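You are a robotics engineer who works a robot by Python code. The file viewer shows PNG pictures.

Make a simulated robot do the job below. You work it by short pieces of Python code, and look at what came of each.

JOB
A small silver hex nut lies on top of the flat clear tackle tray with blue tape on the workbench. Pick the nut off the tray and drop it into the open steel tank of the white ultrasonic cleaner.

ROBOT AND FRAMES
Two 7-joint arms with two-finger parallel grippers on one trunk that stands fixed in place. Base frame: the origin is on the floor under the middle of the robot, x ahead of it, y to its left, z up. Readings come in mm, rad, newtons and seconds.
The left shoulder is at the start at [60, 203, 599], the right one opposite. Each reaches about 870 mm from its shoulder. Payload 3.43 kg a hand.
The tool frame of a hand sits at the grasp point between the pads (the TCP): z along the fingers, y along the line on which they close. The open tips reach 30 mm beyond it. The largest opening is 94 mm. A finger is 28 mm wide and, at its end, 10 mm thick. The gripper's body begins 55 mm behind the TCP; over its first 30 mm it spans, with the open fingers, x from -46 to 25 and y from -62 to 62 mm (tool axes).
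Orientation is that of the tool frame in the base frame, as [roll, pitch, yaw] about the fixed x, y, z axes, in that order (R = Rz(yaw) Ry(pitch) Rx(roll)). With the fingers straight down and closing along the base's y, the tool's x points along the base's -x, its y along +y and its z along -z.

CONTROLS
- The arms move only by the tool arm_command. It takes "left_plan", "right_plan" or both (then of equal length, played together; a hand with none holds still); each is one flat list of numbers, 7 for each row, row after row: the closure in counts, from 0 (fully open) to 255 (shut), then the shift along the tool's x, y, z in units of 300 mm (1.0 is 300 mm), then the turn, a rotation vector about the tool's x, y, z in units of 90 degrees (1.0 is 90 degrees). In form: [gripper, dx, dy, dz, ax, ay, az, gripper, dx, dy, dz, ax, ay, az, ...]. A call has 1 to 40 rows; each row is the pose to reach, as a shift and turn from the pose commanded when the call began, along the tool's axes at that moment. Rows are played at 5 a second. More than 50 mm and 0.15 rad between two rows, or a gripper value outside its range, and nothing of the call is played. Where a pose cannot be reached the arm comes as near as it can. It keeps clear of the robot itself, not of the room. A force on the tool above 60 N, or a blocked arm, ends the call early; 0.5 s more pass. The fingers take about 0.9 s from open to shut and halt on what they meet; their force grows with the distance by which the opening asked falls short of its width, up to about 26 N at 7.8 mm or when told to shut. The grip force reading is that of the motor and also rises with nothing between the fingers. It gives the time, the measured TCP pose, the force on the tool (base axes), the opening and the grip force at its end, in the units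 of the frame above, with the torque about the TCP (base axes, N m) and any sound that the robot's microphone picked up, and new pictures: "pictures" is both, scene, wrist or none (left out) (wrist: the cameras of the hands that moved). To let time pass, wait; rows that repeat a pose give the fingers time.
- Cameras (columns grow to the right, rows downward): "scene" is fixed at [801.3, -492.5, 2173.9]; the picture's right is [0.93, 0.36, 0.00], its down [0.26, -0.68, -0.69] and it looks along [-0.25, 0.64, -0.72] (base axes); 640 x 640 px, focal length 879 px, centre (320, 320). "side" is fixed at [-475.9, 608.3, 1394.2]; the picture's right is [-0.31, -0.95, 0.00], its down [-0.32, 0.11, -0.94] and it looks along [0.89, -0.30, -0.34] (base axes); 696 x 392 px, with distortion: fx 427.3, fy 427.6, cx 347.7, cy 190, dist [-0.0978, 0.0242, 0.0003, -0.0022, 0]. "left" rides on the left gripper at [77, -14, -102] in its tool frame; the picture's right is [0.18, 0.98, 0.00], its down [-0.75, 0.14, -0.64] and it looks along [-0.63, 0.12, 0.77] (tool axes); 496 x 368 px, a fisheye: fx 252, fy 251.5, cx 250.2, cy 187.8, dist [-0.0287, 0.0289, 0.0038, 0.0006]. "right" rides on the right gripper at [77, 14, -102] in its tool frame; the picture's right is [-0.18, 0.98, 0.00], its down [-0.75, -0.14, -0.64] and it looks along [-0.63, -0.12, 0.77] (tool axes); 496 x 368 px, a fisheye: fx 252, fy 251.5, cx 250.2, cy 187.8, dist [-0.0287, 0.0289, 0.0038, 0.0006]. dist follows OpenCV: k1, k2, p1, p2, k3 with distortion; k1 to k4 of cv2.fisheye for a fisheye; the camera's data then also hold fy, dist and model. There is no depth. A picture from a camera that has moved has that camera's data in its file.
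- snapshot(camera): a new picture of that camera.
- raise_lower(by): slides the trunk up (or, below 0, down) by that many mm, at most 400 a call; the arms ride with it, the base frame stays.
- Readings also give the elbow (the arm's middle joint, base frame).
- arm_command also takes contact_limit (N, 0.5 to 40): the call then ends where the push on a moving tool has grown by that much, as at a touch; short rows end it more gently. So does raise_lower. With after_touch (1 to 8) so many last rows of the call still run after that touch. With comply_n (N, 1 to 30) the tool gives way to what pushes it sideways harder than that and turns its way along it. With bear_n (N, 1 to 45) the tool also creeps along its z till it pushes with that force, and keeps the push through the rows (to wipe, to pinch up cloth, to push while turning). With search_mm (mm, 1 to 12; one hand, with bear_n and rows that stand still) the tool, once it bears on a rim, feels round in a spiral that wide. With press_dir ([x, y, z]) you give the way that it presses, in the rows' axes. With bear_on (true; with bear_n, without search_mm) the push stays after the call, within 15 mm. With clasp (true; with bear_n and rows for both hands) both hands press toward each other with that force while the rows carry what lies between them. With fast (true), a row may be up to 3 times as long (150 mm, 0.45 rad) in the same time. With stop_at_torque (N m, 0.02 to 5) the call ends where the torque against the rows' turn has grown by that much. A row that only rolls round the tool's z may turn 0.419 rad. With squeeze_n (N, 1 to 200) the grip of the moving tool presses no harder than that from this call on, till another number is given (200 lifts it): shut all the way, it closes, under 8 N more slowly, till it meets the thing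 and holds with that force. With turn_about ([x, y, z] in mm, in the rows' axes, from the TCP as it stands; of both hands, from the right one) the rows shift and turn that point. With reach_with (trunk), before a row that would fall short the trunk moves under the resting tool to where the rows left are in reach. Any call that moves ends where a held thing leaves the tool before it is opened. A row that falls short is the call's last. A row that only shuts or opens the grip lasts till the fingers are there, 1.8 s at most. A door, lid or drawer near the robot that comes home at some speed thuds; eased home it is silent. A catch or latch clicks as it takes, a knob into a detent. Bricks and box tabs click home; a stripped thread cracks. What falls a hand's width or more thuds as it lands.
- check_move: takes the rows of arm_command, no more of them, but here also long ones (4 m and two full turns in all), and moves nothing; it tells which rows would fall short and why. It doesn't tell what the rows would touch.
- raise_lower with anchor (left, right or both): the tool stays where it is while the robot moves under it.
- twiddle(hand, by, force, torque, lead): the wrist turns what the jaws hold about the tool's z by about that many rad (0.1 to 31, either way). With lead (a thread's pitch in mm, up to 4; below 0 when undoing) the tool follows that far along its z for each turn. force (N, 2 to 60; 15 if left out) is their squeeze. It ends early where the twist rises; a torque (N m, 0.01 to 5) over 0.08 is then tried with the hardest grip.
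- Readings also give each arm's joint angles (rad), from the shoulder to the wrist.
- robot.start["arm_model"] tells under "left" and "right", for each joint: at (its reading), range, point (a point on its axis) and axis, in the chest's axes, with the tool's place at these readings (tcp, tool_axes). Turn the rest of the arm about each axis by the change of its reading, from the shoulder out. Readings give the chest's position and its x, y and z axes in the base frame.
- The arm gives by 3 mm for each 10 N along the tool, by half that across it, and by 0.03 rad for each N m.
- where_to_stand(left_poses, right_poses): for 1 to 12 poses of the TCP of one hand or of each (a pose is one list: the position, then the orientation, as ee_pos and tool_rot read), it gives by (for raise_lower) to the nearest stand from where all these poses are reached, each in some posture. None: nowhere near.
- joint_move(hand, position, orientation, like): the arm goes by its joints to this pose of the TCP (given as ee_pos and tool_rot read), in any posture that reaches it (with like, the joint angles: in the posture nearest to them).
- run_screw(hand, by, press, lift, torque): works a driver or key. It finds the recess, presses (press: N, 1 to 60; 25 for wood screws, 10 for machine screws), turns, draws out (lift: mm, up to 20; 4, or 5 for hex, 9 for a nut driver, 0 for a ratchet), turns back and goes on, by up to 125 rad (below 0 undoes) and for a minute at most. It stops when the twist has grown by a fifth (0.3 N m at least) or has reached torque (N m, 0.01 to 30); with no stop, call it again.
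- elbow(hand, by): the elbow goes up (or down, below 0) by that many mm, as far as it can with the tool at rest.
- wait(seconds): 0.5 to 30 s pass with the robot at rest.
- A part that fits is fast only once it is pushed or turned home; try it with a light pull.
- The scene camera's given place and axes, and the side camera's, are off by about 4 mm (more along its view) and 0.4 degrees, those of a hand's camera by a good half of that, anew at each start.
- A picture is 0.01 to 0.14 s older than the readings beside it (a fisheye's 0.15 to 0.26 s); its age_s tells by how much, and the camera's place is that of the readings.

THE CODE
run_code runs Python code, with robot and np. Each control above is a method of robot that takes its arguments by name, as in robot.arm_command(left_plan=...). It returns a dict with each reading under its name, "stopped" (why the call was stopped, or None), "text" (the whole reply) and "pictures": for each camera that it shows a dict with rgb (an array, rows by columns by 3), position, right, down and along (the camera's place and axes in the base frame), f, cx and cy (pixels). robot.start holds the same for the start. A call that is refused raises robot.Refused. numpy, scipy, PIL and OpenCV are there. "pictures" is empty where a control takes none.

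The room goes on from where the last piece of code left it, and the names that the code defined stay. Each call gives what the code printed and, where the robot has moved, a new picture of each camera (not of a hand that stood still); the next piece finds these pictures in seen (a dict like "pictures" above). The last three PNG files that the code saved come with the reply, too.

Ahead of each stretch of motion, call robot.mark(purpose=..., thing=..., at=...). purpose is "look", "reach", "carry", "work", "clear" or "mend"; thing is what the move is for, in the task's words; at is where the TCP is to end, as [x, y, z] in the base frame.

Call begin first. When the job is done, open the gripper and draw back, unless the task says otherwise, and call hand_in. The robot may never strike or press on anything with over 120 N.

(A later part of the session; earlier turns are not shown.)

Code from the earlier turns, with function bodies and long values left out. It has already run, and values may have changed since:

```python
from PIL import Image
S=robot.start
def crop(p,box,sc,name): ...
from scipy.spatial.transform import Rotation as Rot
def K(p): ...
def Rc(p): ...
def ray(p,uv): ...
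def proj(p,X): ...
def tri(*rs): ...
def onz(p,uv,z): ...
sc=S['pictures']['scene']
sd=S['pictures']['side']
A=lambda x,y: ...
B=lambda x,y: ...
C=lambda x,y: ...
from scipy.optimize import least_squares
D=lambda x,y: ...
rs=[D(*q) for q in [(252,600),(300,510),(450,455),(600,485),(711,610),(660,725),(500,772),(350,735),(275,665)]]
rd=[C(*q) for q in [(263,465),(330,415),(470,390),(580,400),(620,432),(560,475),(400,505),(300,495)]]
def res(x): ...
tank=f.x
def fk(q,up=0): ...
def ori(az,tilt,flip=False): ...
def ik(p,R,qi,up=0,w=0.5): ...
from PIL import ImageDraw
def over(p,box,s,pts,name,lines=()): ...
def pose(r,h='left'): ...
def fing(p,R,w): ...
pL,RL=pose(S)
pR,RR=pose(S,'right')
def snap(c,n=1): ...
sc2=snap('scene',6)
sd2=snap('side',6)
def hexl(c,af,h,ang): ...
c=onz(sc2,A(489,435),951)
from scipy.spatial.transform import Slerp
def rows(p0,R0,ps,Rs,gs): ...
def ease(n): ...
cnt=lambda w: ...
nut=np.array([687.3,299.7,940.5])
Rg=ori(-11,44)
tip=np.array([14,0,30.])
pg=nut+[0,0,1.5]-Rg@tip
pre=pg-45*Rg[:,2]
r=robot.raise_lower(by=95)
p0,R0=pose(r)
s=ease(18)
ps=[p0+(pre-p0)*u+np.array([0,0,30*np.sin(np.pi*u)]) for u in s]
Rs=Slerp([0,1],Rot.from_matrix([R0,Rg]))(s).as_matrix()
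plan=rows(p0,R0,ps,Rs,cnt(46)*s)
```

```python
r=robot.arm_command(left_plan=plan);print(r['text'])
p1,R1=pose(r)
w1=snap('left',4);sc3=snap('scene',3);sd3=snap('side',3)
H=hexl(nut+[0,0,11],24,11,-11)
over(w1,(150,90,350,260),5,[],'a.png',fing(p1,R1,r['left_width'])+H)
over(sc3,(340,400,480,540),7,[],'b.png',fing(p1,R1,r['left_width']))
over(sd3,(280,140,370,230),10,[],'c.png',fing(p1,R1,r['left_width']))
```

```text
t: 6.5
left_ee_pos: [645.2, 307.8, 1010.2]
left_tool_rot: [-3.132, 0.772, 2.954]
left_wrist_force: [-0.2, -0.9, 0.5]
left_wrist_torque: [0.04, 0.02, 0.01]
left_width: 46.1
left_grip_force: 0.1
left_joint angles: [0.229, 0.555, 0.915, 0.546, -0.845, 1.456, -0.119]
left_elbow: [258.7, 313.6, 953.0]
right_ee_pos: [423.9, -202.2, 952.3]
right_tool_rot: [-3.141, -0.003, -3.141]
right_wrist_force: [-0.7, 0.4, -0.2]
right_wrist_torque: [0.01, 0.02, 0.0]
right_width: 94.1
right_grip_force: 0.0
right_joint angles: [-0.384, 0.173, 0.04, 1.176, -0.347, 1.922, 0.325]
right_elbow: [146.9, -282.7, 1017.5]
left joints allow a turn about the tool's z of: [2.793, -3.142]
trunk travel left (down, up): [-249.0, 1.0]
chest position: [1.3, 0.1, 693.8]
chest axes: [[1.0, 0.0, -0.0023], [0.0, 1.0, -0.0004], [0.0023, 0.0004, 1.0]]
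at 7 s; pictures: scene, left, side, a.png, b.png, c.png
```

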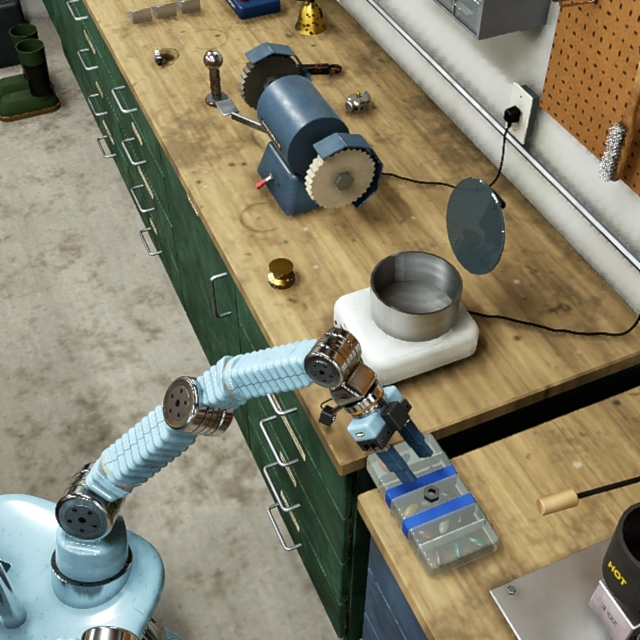

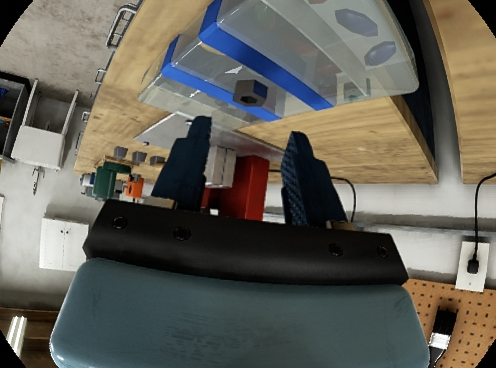

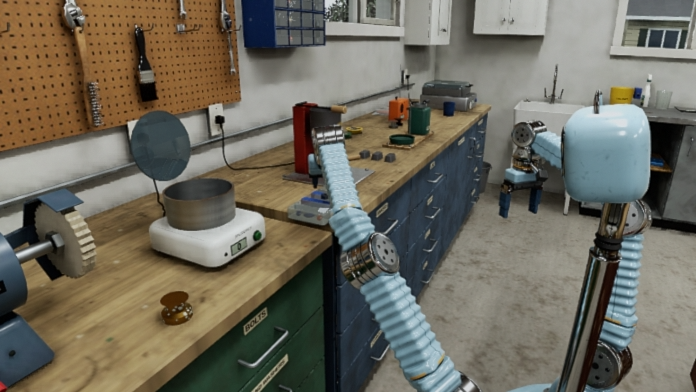

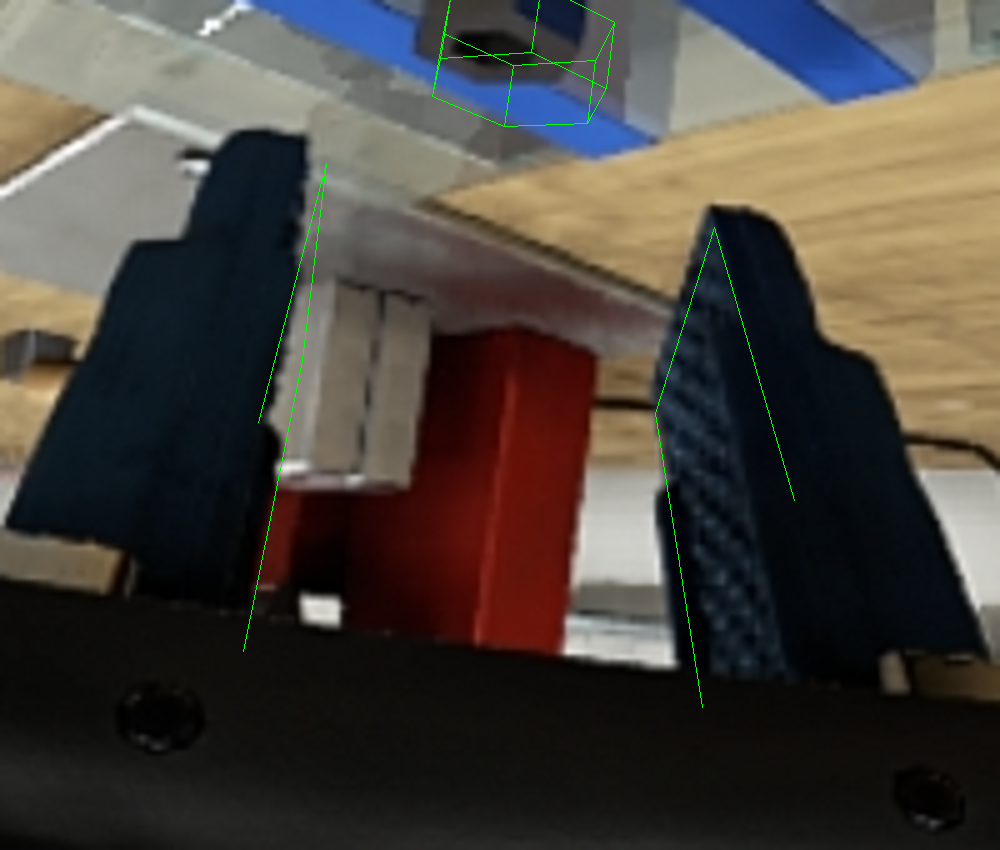

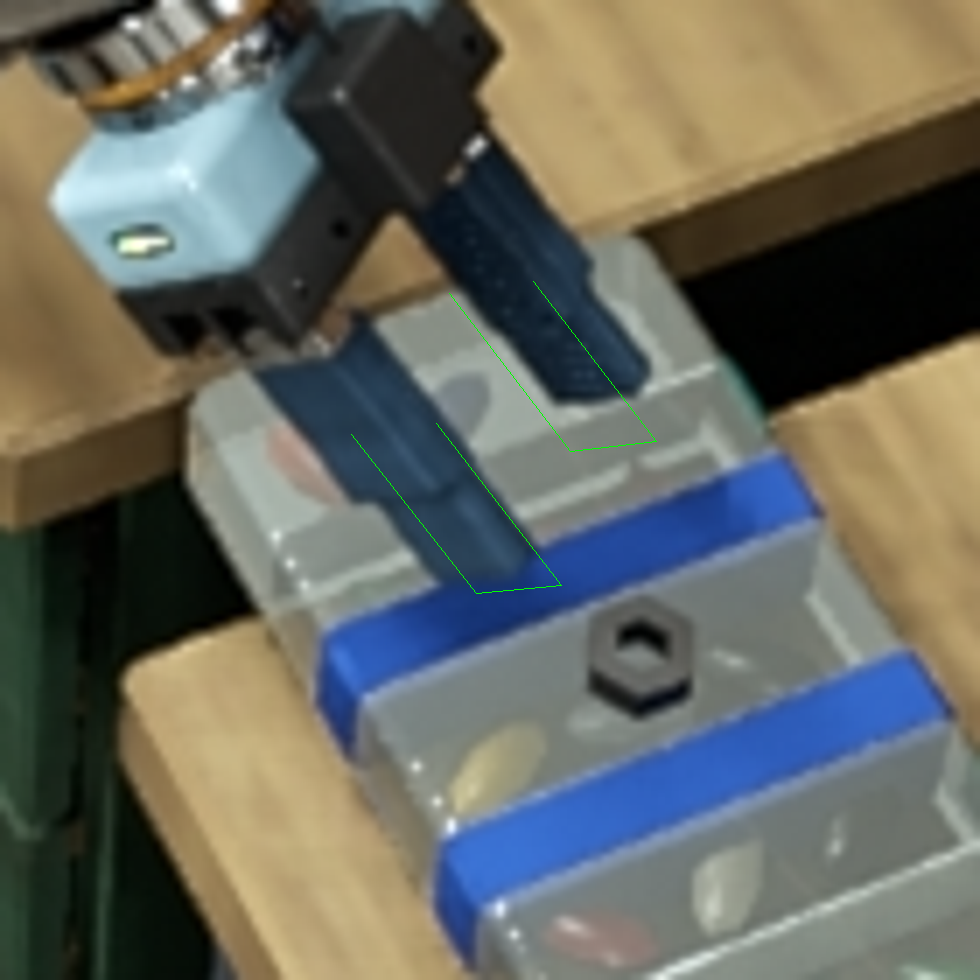

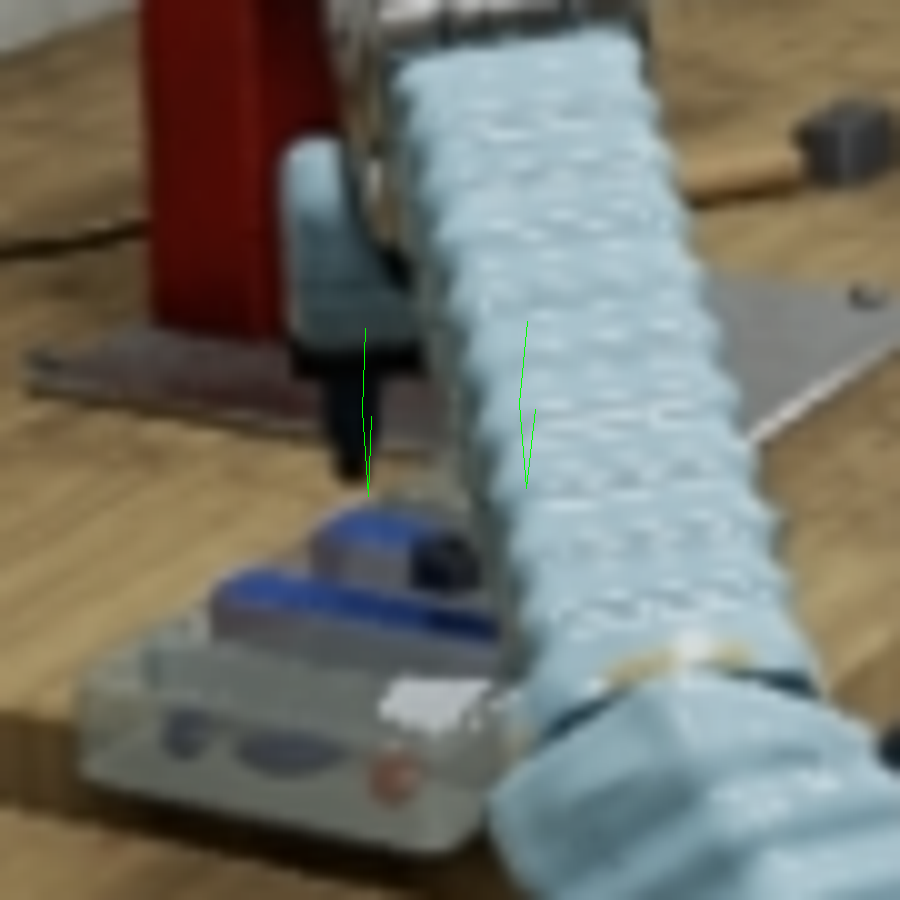

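```python
def bright(p,g=0.6):
    q=dict(p);q['rgb']=(255*(p['rgb']/255.)**g).astype(np.uint8);return q
over(bright(w1),(222,68,282,118),18,[],'a.png')
over(bright(w1),(180,100,330,200),7,[],'b.png')
over(bright(sc3),(385,430,450,510),14,[],'c.png')
```

```text
at 7 s; pictures: a.png, b.png, c.png
```

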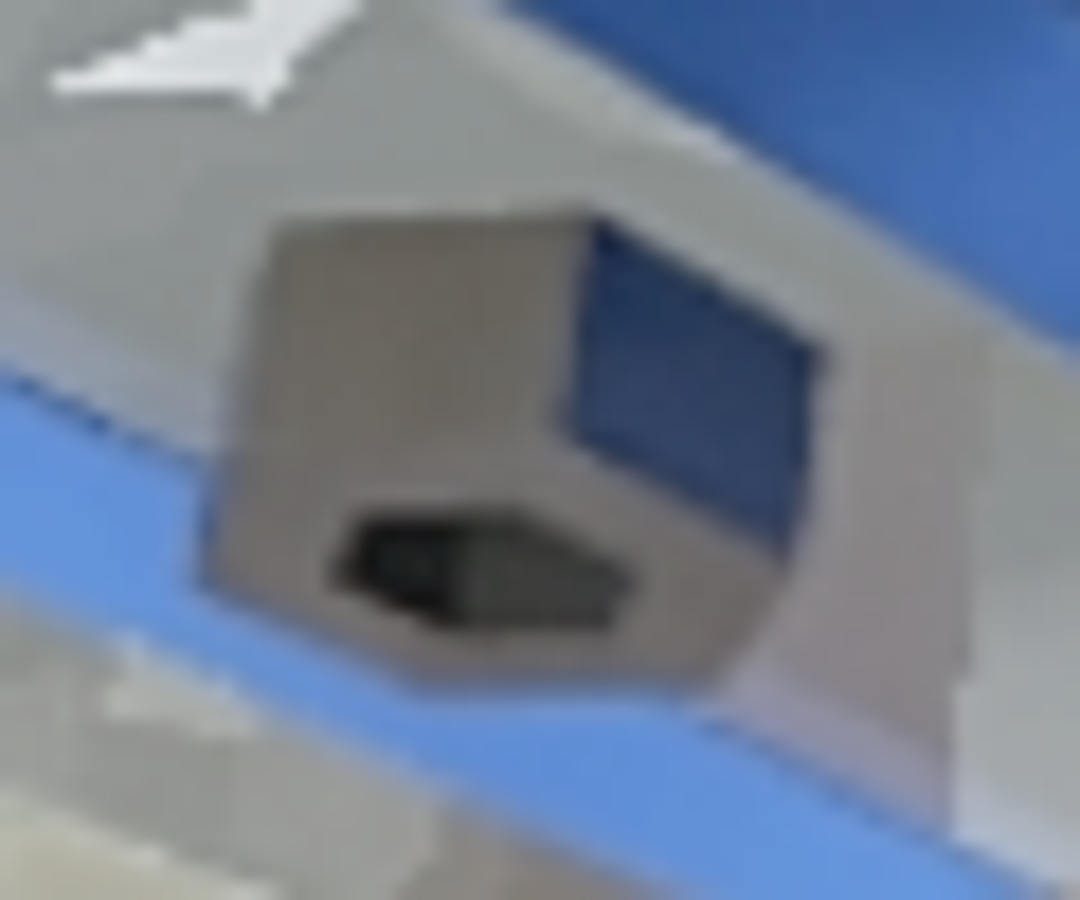

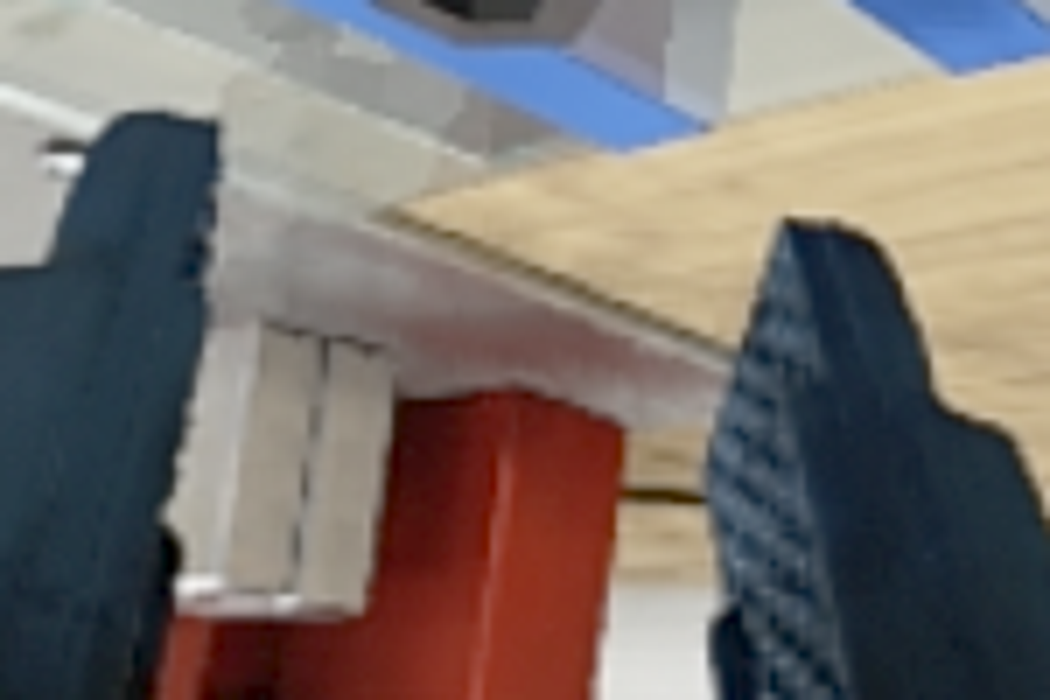

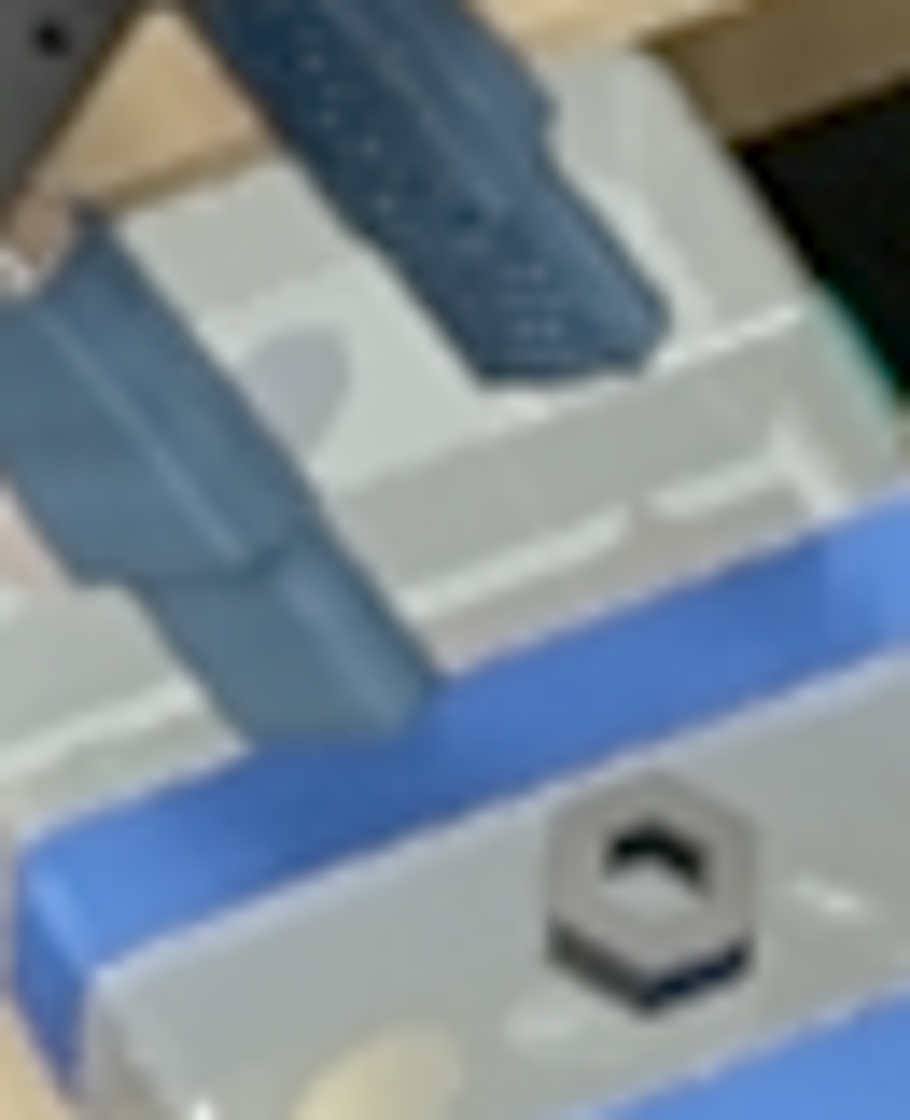

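```python
mk=lambda x0,y0,s:(lambda x,y:np.array([x0+x/s-.5,y0+y/s-.5]))
Wn=mk(222,68,18);Wf=mk(180,100,7);Sc=mk(385,430,14);Sd=mk(280,140,10);W0=mk(60,90,3);Sn=mk(311,184,28)
def adj(p,x):
    q=dict(p);R=Rot.from_rotvec(np.radians(x[3:6])).as_matrix()
    q['position']=p['position']+x[:3]
    for k in('right','down','along'):q[k]=R@p[k]
    return q
T=lambda x,y,z:p1+R1@np.array([x,y,z])
def cor(n,k,top):
    a=np.radians(n[5]+60*k);r_=n[3]/np.sqrt(3);return np.array([n[0]+r_*np.cos(a),n[1]+r_*np.sin(a),n[2]+(n[4] if top else 0)])
def res(x):
    w=adj(w1,x[0:6]);s_=adj(sc3,x[6:12]);d=adj(sd3,x[12:18]);n=x[18:24];o=[]
    def ob(c,X,uv,sg):o.extend((proj(c,X)[0]-uv)/sg)
    ob(w,T(14,-23,30),Wf(218,120),.7);ob(w,T(14,23,30),Wf(783,217),.7);ob(w,T(-14,23,30),Wf(703,460),1.5)
    ob(w,T(14,-47,30),W0(336,66),1);ob(w,T(14,47,30),W0(811,145),1)
    ob(s_,T(14,23,30),Sc(482,385),.6);ob(s_,T(-14,23,30),Sc(645,370),.6);ob(s_,T(-14,-23,30),Sc(445,685),.8)
    ob(d,T(14,27,30),Sd(350,480),.7)
    for k,t,uv in[(3,0,(598,212)),(2,0,(825,350)),(4,0,(275,222)),(3,1,(562,432)),(2,1,(790,568)),(1,1,(715,692)),(0,1,(420,692)),(5,1,(200,582))]: ob(w,cor(n,k,t),Wn(*uv),.5)
    for k,t,uv in[(5,0,(650,1018)),(5,1,(655,978)),(0,1,(755,935)),(4,1,(550,920)),(2,1,(648,770)),(0,0,(748,975)),(4,0,(547,962)),(3,1,(548,825)),(1,1,(752,825))]: ob(s_,cor(n,k,t),Sc(*uv),.6)
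    ob(d,n[:3]+[0,0,n[4]/2],Sn(392,345),.7)
    o.extend(x[0:3]/2.3);o.extend(x[3:6]/.25);o.extend(x[6:9]/4.5);o.extend(x[9:12]/.4);o.extend(x[12:15]/4.5);o.extend(x[15:18]/.4)
    return np.array(o)
f=least_squares(res,np.r_[np.zeros(18),nut,24,11,-11]);X=f.x
print(X.reshape(4,6));print(f.fun.round(1));print(np.sqrt(np.diag(np.linalg.inv(f.jac.T@f.jac)))[18:])
wa,sa,da=adj(w1,X[:6]),adj(sc,X[6:12]),adj(sd,X[12:18])
def res2(x):
    return [np.linalg.norm(onz(p,uv,x[2])[:2]-x[:2])-x[3] for p,l in((sa,rs),(da,rd)) for uv in l]
f2=least_squares(res2,tank);print(f2.x,f2.fun)
n=X[18:]
over(bright(wa),(140,10,420,200),4,[],'a.png',fing(p1,R1,46)+hexl(n[:3]+[0,0,n[4]],n[3],n[4],n[5]))
```

```text
[[  4.231   1.174   1.436  -0.09   -0.034   0.013]
 [  0.892   0.191  -1.668  -0.279  -0.199  -0.128]
 [ -0.153  -0.17   -0.965   0.032   0.12    0.009]
 [694.779 296.186 933.899  23.379  10.661 -15.195]]
[ 2.   0.2 -0.1 -0.6 -0.4  2.1 -0.6  0.2 -1.2  0.2 -1.2  1.6 -0.3  1.
  0.8 -1.7  0.6  0.6 -0.9 -0.2 -0.1 -0.3  0.5  0.7 -0.7  0.1  0.7 -0.4
  0.1 -0.4  0.8  0.  -0.8 -0.1 -0.8  0.5 -0.3 -0.7  0.  -0.4  0.2 -0.9
  1.1  0.3 -0.2  0.7 -0.4  0.   0.8 -1.5  0.6  0.8 -0.6 -0.5  1.8  0.5
  0.6 -0.4 -0.1  0.1  0.2  0.  -0.4 -0.7 -0.5 -0.3 -0.  -0.  -0.2  0.1
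  0.3  0. ]
[0.669 0.317 0.547 0.303 0.327 0.706]
[ 553.808  649.45  1050.021   83.185] [ 0.825  0.019  0.805  0.258  0.746  0.501 -0.784 -0.729 -1.016 -0.941
 -0.138 -0.235 -0.75   1.818  0.233  0.207 -0.819]
at 7 s; pictures: a.png
```

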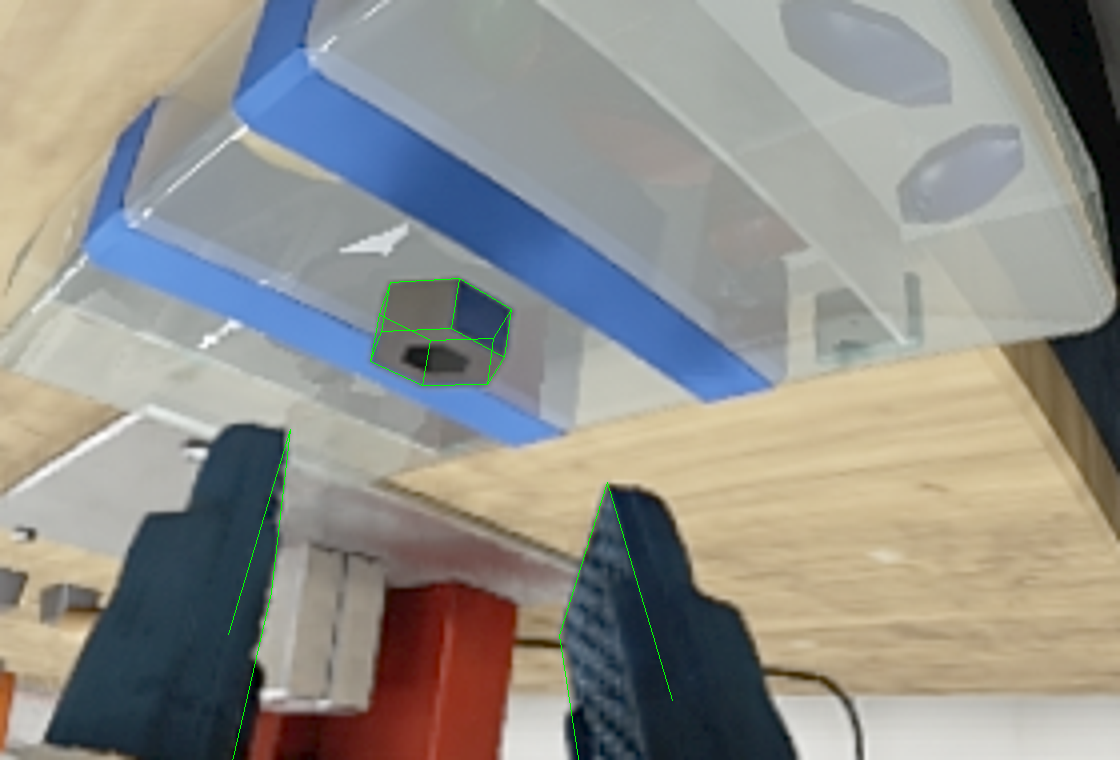

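```python
nut=X[18:21].copy();tank=f2.x.copy()
Rg=ori(-15,44.5)
pg=nut+[0,0,2.0]-Rg@tip
print(pg,ik(pg,Rg,np.array(r['left_joint angles']),95))
s=ease(7)
plan=rows(p1,R1,[p1+(pg-p1)*u for u in s],Slerp([0,1],Rot.from_matrix([R1,Rg]))(s).as_matrix(),[cnt(46)]*7)
t=robot.check_move(left_plan=plan)['text'];print(t)
if 'every row is in reach' in t:
    robot.mark(purpose='reach',thing='silver hex nut',at=[float(x) for x in pg])
    r=robot.arm_command(left_plan=plan,contact_limit=5);print(r['text'])
    p2,R2=pose(r)
    print('tips',[p2+R2@np.array([14,y,30]) for y in(-23,23)])
    w2=snap('left',3);sc4=snap('scene',3)
    H=hexl(n[:3]+[0,0,n[4]],n[3],n[4],n[5])
    over(bright(adj(w2,X[:6])),(170,80,330,200),6,[],'a.png',fing(p2,R2,46)+H)
    over(bright(sc4),(385,450,465,530),11,[],'b.png')
```

```text
[684.114 299.044 967.109] (array([ 0.248,  0.653,  0.927,  0.55 , -0.837,  1.369, -0.188]), np.float64(0.0001304184895151815))
every row is in reach
t: 9.4
left_ee_pos: [682.5, 297.7, 966.6]
left_tool_rot: [3.134, 0.771, 2.87]
left_wrist_force: [0.0, 0.6, -0.1]
left_wrist_torque: [0.0, 0.02, 0.0]
left_width: 46.1
left_grip_force: 0.1
left_joint angles: [0.244, 0.642, 0.911, 0.56, -0.827, 1.368, -0.188]
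left_elbow: [285.1, 318.0, 930.7]
right_ee_pos: [424.1, -202.2, 952.2]
right_tool_rot: [-3.141, -0.003, -3.141]
right_wrist_force: [0.4, 0.2, 0.9]
right_wrist_torque: [0.01, -0.03, -0.01]
right_width: 94.1
right_grip_force: 0.0
right_joint angles: [-0.384, 0.173, 0.04, 1.176, -0.347, 1.922, 0.325]
right_elbow: [146.9, -282.7, 1017.5]
left joints allow a turn about the tool's z of: [2.793, -3.142]
trunk travel left (down, up): [-249.0, 1.0]
chest position: [1.5, 0.1, 693.8]
chest axes: [[1.0, 0.0, -0.0026], [0.0, 1.0, -0.0004], [0.0026, 0.0004, 1.0]]
tips [array([686.974, 272.816, 935.203]), array([699.08 , 317.194, 935.454])]
at 9 s; pictures: scene, left, side, a.png, b.png
```

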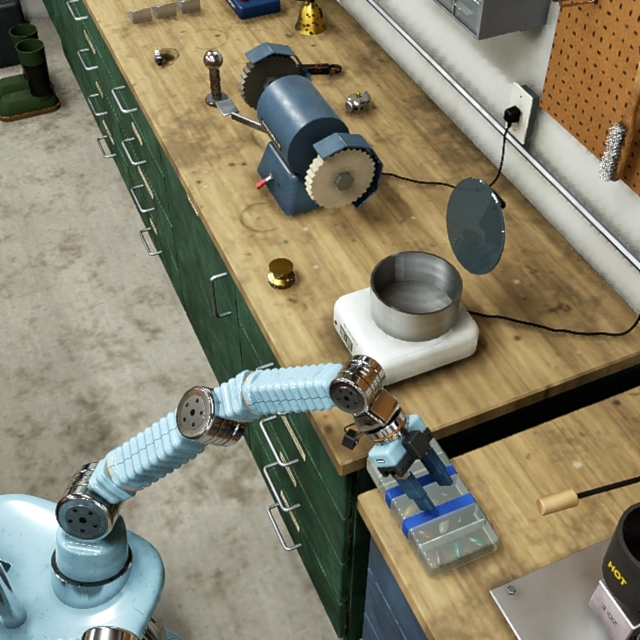

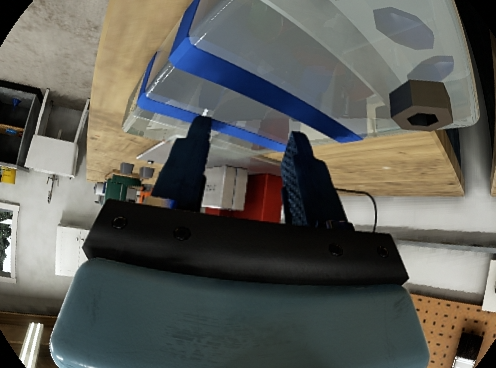

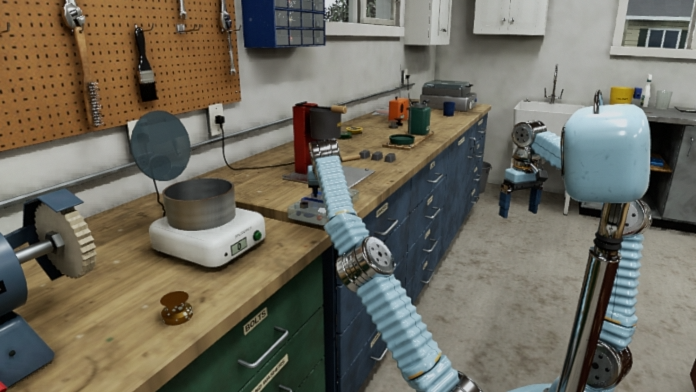

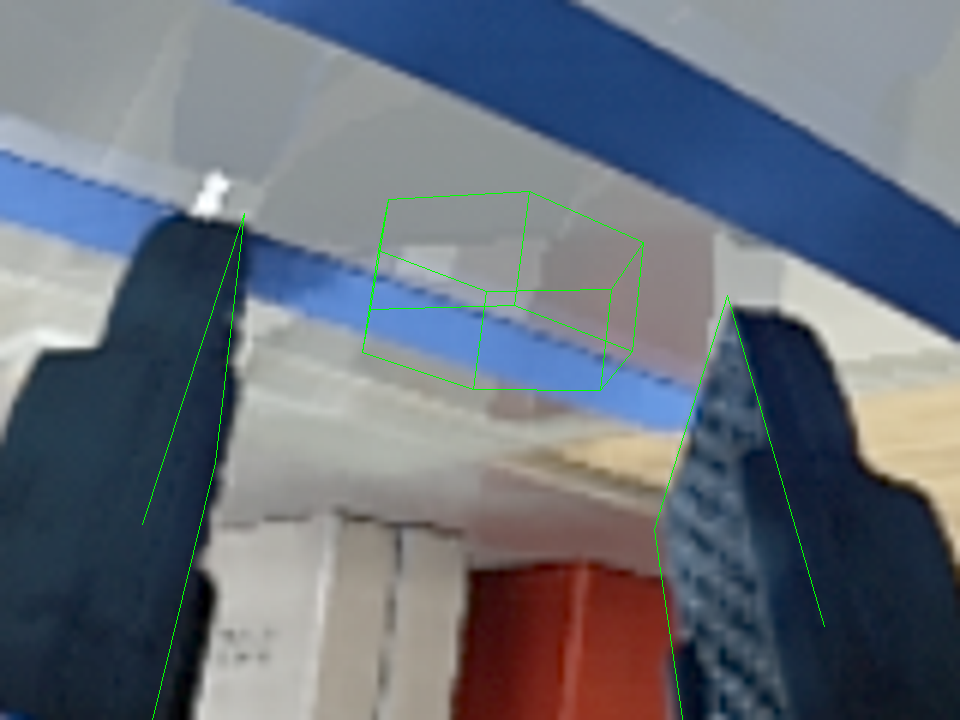

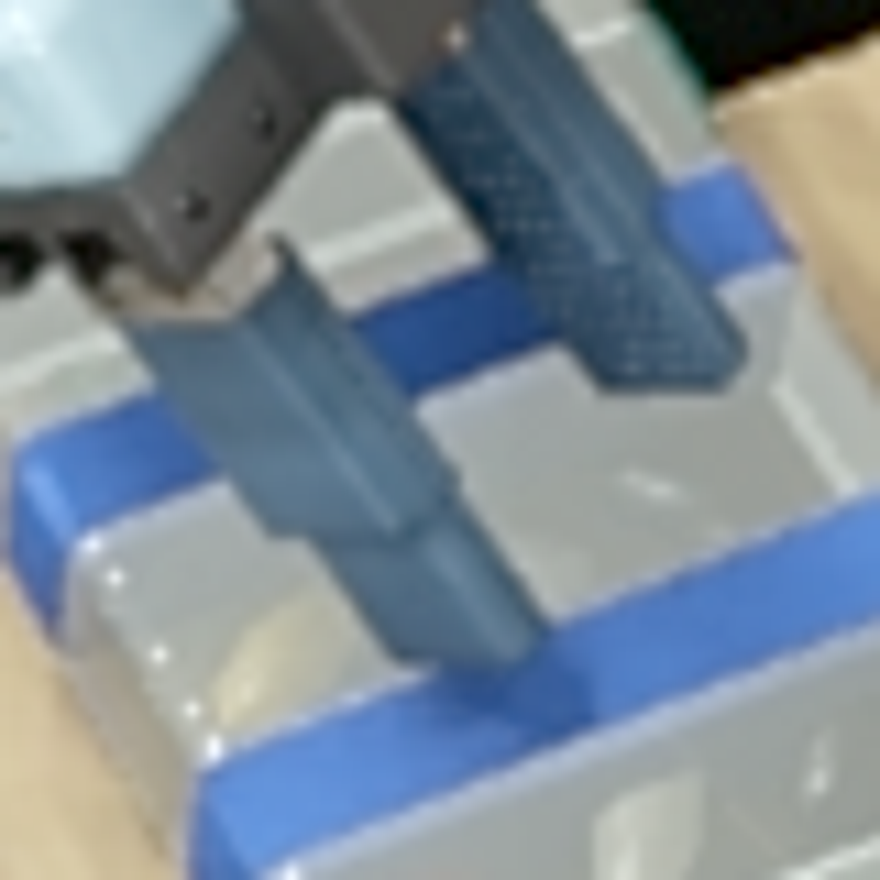

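```python
w3=snap('left',4);sc5=snap('scene',4);sd5=snap('side',4)
print('change in wrist view',np.abs(w3['rgb'][70:140,380:460].astype(int)-w2['rgb'][70:140,380:460]).mean())
over(bright(w3),(375,65,465,145),12,[],'a.png')
over(bright(sc5),(350,400,510,590),5,[],'b.png')
over(bright(sd5),(280,170,350,230),14,[],'c.png')
```

```text
change in wrist view 3.204285714285714
at 9 s; pictures: a.png, b.png, c.png
```

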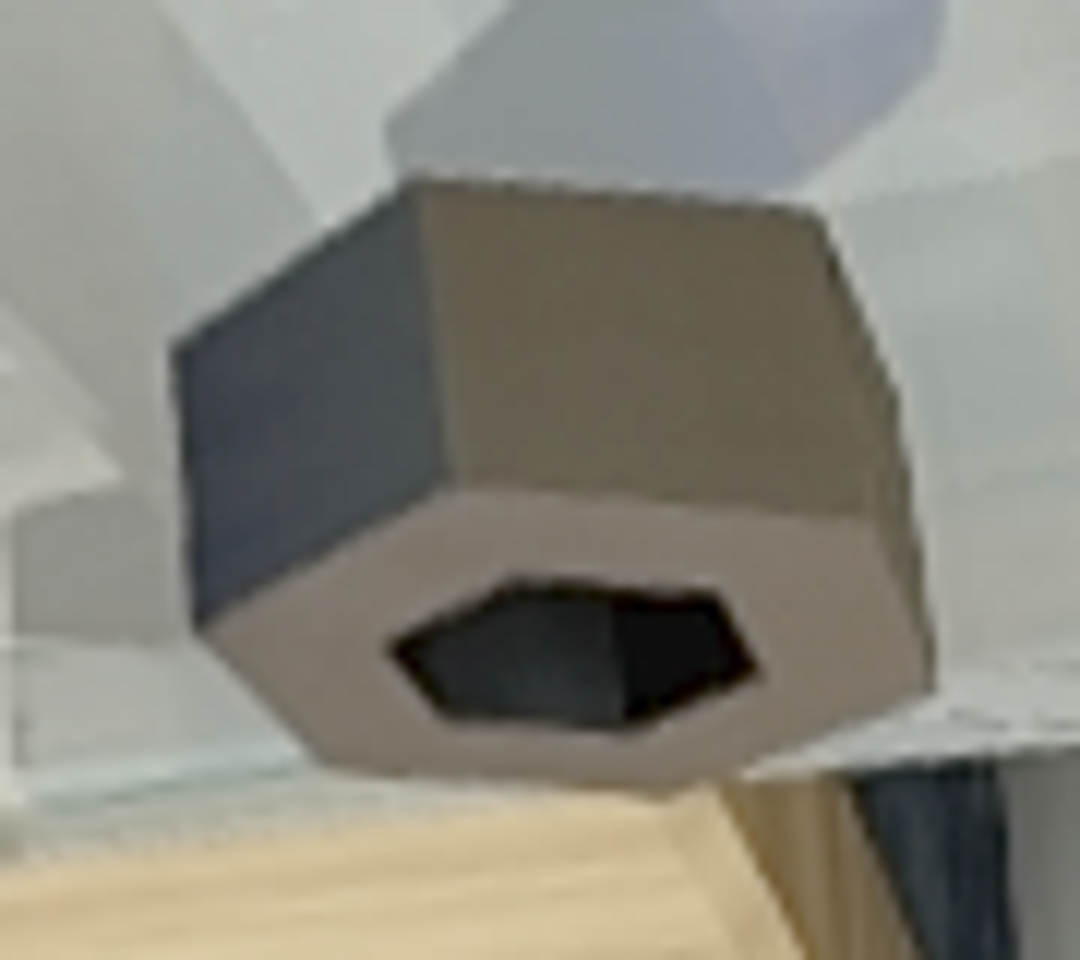

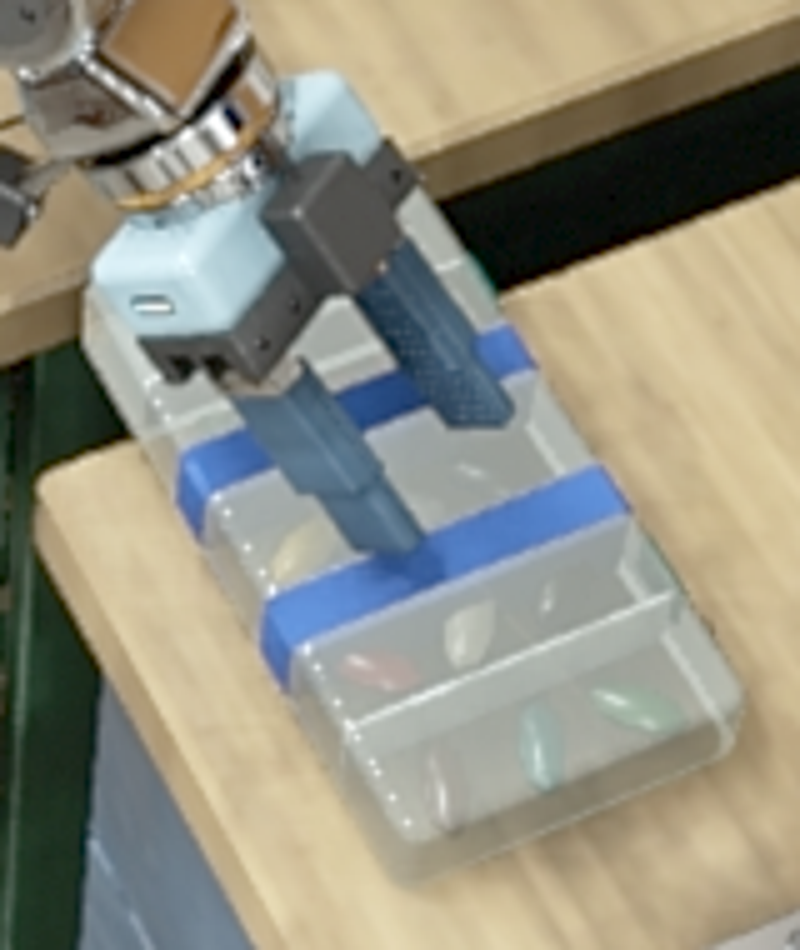

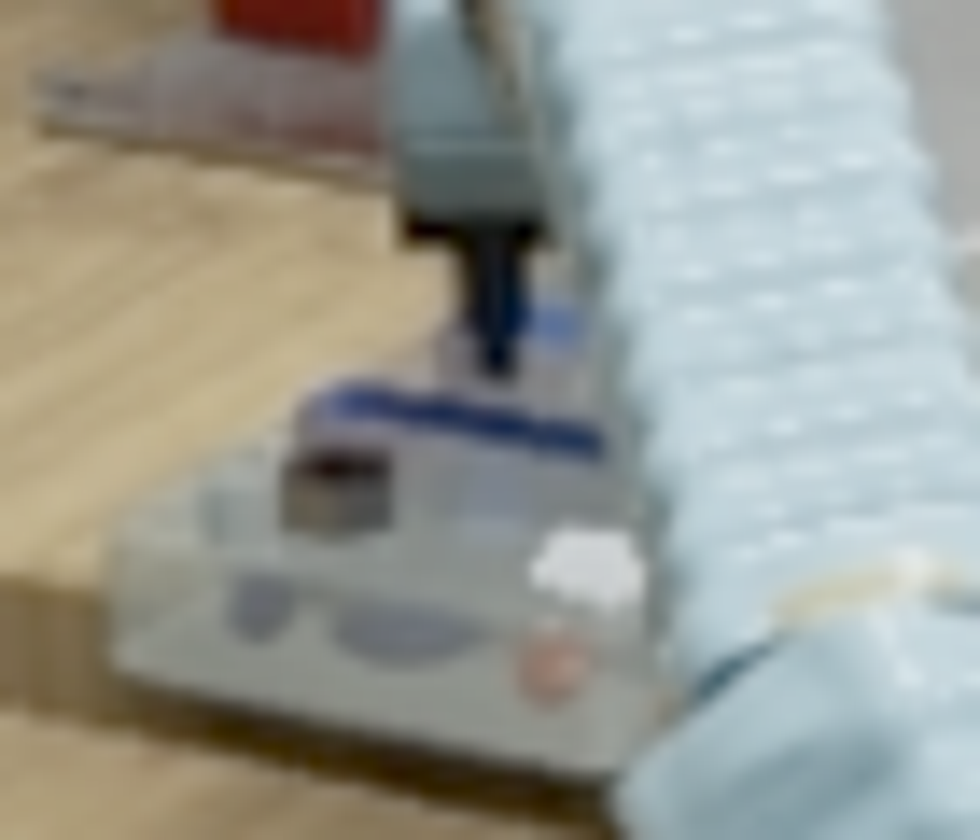

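```python
W3=mk(375,65,12);S5=mk(280,170,14)
obs3=[(4,0,(170,347)),(3,0,(410,180)),(2,0,(812,207)),(4,1,(197,632)),(3,1,(455,485)),(2,1,(862,522)),(1,1,(937,688)),(0,1,(668,800)),(5,1,(322,765))]
def res3(x):
    o=list(res(x[:24]));w=adj(w3,x[:6]);d=adj(sd5,x[12:18])
    m=np.r_[x[24:27],x[21:23],x[27]]
    for k,t,uv in obs3:o.extend((proj(w,cor(m,k,t))[0]-W3(*uv))/.5)
    o.extend((proj(d,m[:3]+[0,0,m[4]/2])[0]-S5(337,492))/.7)
    return np.array(o)
f3=least_squares(res3,np.r_[X,640,370,934,0]);X3=f3.x
print(X3[:24].reshape(4,6),X3[24:]);print(f3.fun[-20:].round(1))
m=np.r_[X3[24:27],X3[21:23],X3[27]]
sa=adj(sc,X3[6:12])
print('tray',[onz(sa,A(*q),934)[:2] for q in [(100,225),(485,75),(895,720),(490,895)]])
print('bench end',[onz(sa,A(*q),900)[:2] for q in [(45,455),(960,97)]])
print('cleaner top corners',[onz(sa,D(*q),965)[:2] for q in [(70,720),(290,1030),(795,860)]])
```

```text
[[  4.16    1.112   1.34   -0.027  -0.083   0.014]
 [  0.874   0.195  -1.69   -0.276  -0.206  -0.121]
 [ -0.001  -0.26   -0.897   0.041   0.109   0.002]
 [694.814 296.224 933.844  23.357  10.763 -15.221]] [646.677 370.009 932.462  45.714]
[ 0.3  0.   0.5 -0.5  0.1  0.6 -0.7 -0.4 -0.6 -0.3  0.2 -0.4 -0.5  0.4
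 -0.3 -0.3  1.1  1.1  0.1 -0.3]
tray [array([572.463, 329.227]), array([659.157, 418.067]), array([816.559, 257.211]), array([731.556, 171.384])]
bench end [array([576.792, 273.505]), array([788.223, 485.742])]
cleaner top corners [array([404.975, 620.474]), array([533.212, 502.685]), array([682.681, 649.271])]
at 9 s; pictures: none, as the robot has not moved
```

```python
def bez(cp,s):
    from math import comb
    cp=np.array(cp,float);k=len(cp)-1
    return [sum(comb(k,i)*u**i*(1-u)**(k-i)*cp[i] for i in range(k+1)) for u in s]
Rg=ori(-14.5,44)
pg=np.r_[m[:2],933.5+5]-Rg@tip
s=ease(12)
up=np.array([0,0,1.])
ps=bez([p2,p2+38*up+[-8,2,0],(p2+pg)/2+32*up,pg+45*up+[-5,1,0],pg+30*up+[-3,1,0],pg],s)
Rs=Slerp([0,1],Rot.from_matrix([R2,Rg]))(s).as_matrix()
for p,R in zip(ps,Rs): print((p+R@tip-m[:3]), (p+R@np.array([14,23,30])-m[:3])@Rg[:,1])
plan=rows(p2,R2,ps,Rs,[cnt(46)]*len(s))
t=robot.check_move(left_plan=plan)['text'];print(t)
if 'every row is in reach' in t:
    robot.mark(purpose='mend',thing='silver hex nut',at=[float(x) for x in pg])
    r=robot.arm_command(left_plan=plan);print(r['text'])
    p3,R3=pose(r)
    print('tips',[p3+R3@np.array([14,y,30]) for y in(-23,0,23)])
    w4=snap('left',3);sc6=snap('scene',3)
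    H=hexl(m[:3]+[0,0,m[4]],m[3],m[4],m[5])
    over(bright(adj(w4,X3[:6])),(190,80,310,170),8,[],'a.png',fing(p3,R3,46)+H)
    over(bright(sc6),(365,410,445,490),11,[],'b.png')
```

```text
[ 45.533 -74.68    6.445] -37.90265718623052
[ 42.972 -72.55   14.845] -36.48207282265587
[ 38.255 -66.45   24.228] -31.756724090644383
[ 31.105 -55.351  32.037] -22.801017064127706
[ 22.05  -40.496  37.305] -10.686548227000696
[ 12.667 -25.001  39.641] 1.966491002735173
[  4.993 -12.263  38.501] 12.377266754793238
[ 0.395 -4.231 33.534] 19.002064472346813
[-1.177 -0.666 25.434] 22.06037783752354
[-0.941  0.175 16.279] 22.93372561605862
[-0.287  0.092  8.931] 23.01693936404271
[0.    0.    6.038] 22.99999999999997
every row is in reach
t: 10.6
left_ee_pos: [671.0, 310.5, 989.7]
left_tool_rot: [3.137, 0.77, 2.881]
left_wrist_force: [1.1, 0.1, -0.1]
left_wrist_torque: [-0.01, -0.04, 0.01]
left_width: 46.1
left_grip_force: 0.0
left_joint angles: [0.122, 0.705, 0.974, 0.281, -0.963, 1.525, -0.286]
left_elbow: [300.5, 289.0, 926.5]
left hand out of reach, approached as far as the arm can: row 4 (row 4: the arm is stretched; short by 9.0 mm and 0.0 rad)
right_ee_pos: [424.0, -202.3, 952.2]
right_tool_rot: [-3.141, -0.003, -3.141]
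right_wrist_force: [-0.7, 0.2, 0.6]
right_wrist_torque: [0.02, -0.01, -0.04]
right_width: 94.1
right_grip_force: 0.0
right_joint angles: [-0.384, 0.171, 0.04, 1.178, -0.347, 1.922, 0.325]
right_elbow: [146.9, -282.7, 1017.5]
left joints allow a turn about the tool's z of: [2.618, -3.316]
trunk travel left (down, up): [-249.0, 1.0]
chest position: [1.5, 0.1, 694.0]
chest axes: [[1.0, -0.0001, -0.0025], [0.0001, 1.0, -0.0003], [0.0025, 0.0003, 1.0]]
tips [array([675.648, 285.6  , 958.341]), array([681.503, 307.842, 958.417]), array([687.358, 330.084, 958.493])]
at 11 s; pictures: scene, left, side, a.png, b.png
```

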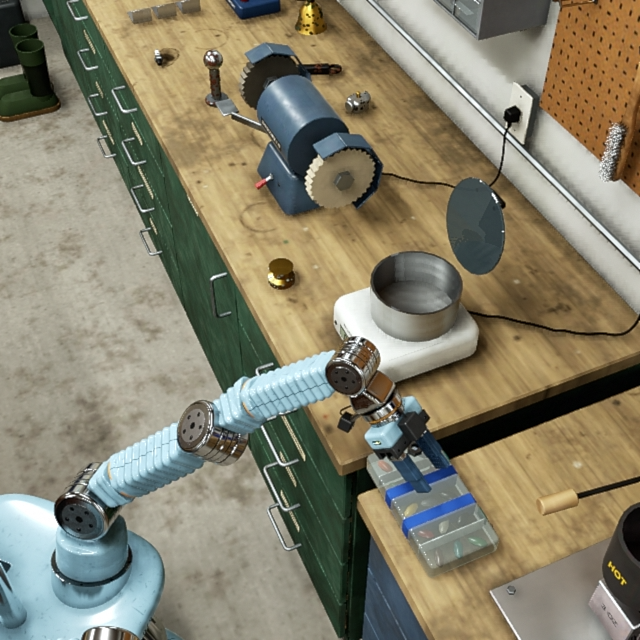

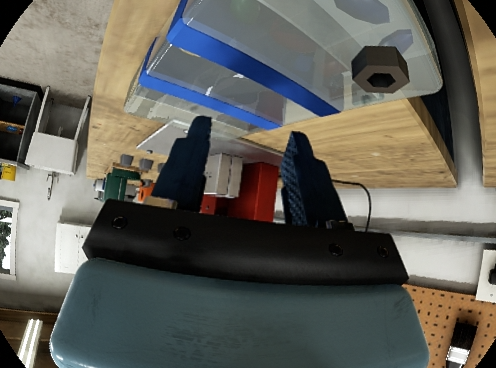

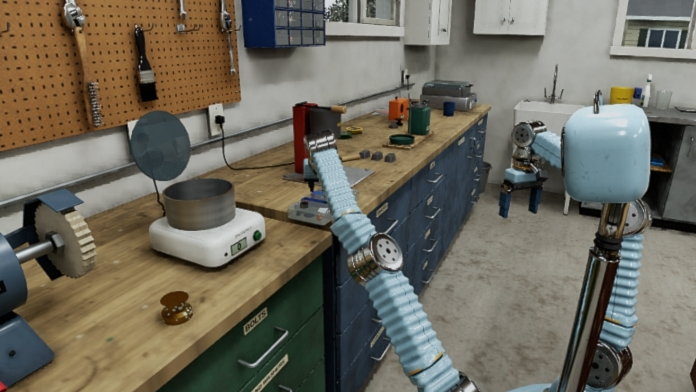

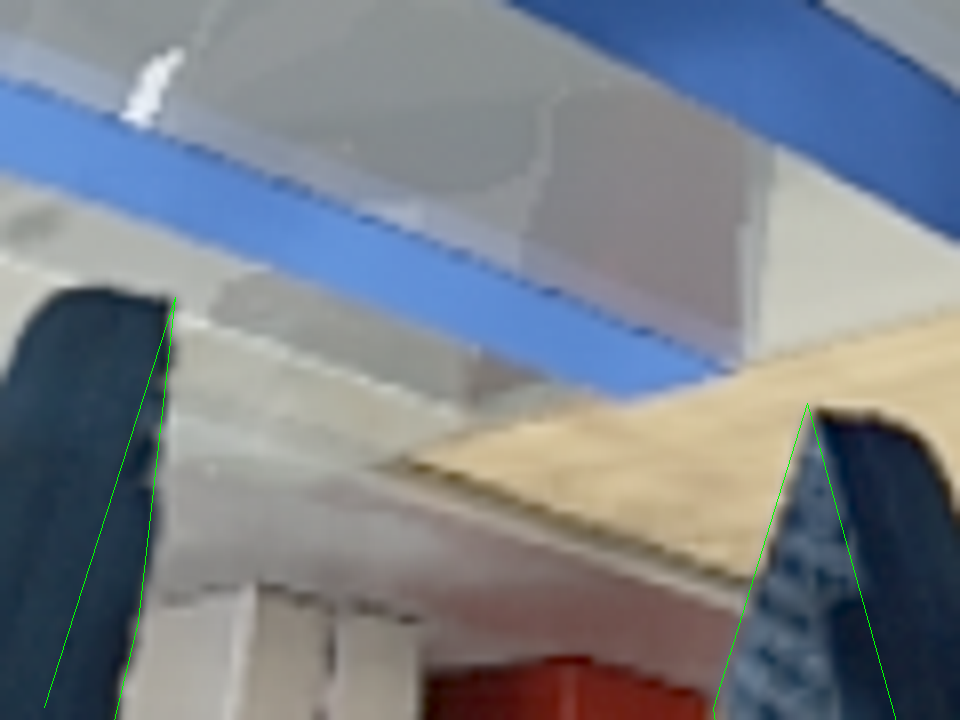

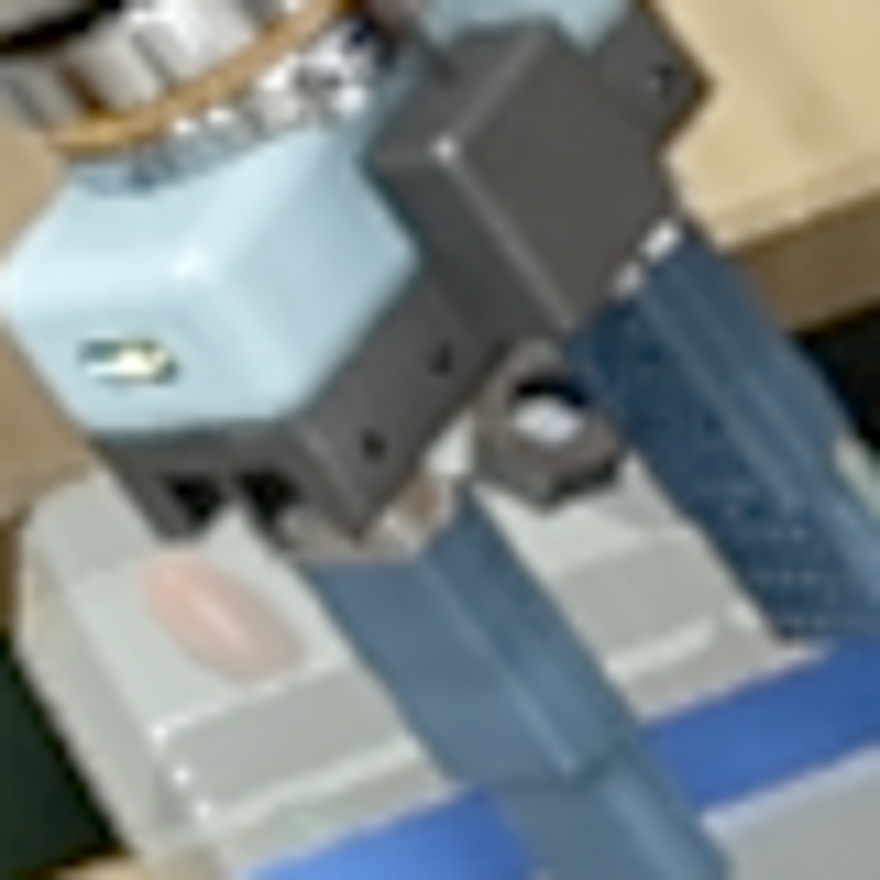

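```python
def along(ps,Rs,q):
    o=[]
    for p,R in zip(ps,Rs):
        q,e=ik(p,R,q,95.5);o.append((round(q[3],2),round(e,1)))
    return np.array(o).T
t0=p3+R3@tip;t1=np.r_[m[:2],933.5+5]
s=ease(11)
ts=bez([t0,t0+(t1-t0)*[.4,.35,0],t1+[-4,0,27],t1+[-3,1,18],t1],s)
Rs=[ori(-14.8+.3*u,44.1+1.4*u+2.5*np.sin(np.pi*u**.7)) for u in s]
ps=[t-R@tip for t,R in zip(ts,Rs)];pg=ps[-1];Rg=Rs[-1]
a=along(ps,Rs,np.array(r['left_joint angles']));print(a);print(np.array(ts)-m[:3])
plan=rows(p3,R3,ps,Rs,[cnt(46)]*len(s))
t=robot.check_move(left_plan=plan)['text'];print(t)
```

```text
[[0.42 0.52 0.61 0.66 0.69 0.71 0.73 0.75 0.77 0.78 0.79]
 [0.   0.   0.   0.   0.   0.   0.   0.   0.   0.   0.  ]]
[[ 33.494 -60.082  25.977]
 [ 29.564 -53.88   26.218]
 [ 23.29  -43.854  26.841]
 [ 15.644 -31.429  27.525]
 [  8.247 -19.083  27.469]
 [  2.646  -9.251  25.834]
 [ -0.424  -3.164  22.277]
 [ -1.277  -0.474  17.244]
 [ -0.895   0.164  11.886]
 [ -0.272   0.085   7.685]
 [  0.      0.      6.038]]
every row is in reach
at 11 s; pictures: scene, side
```

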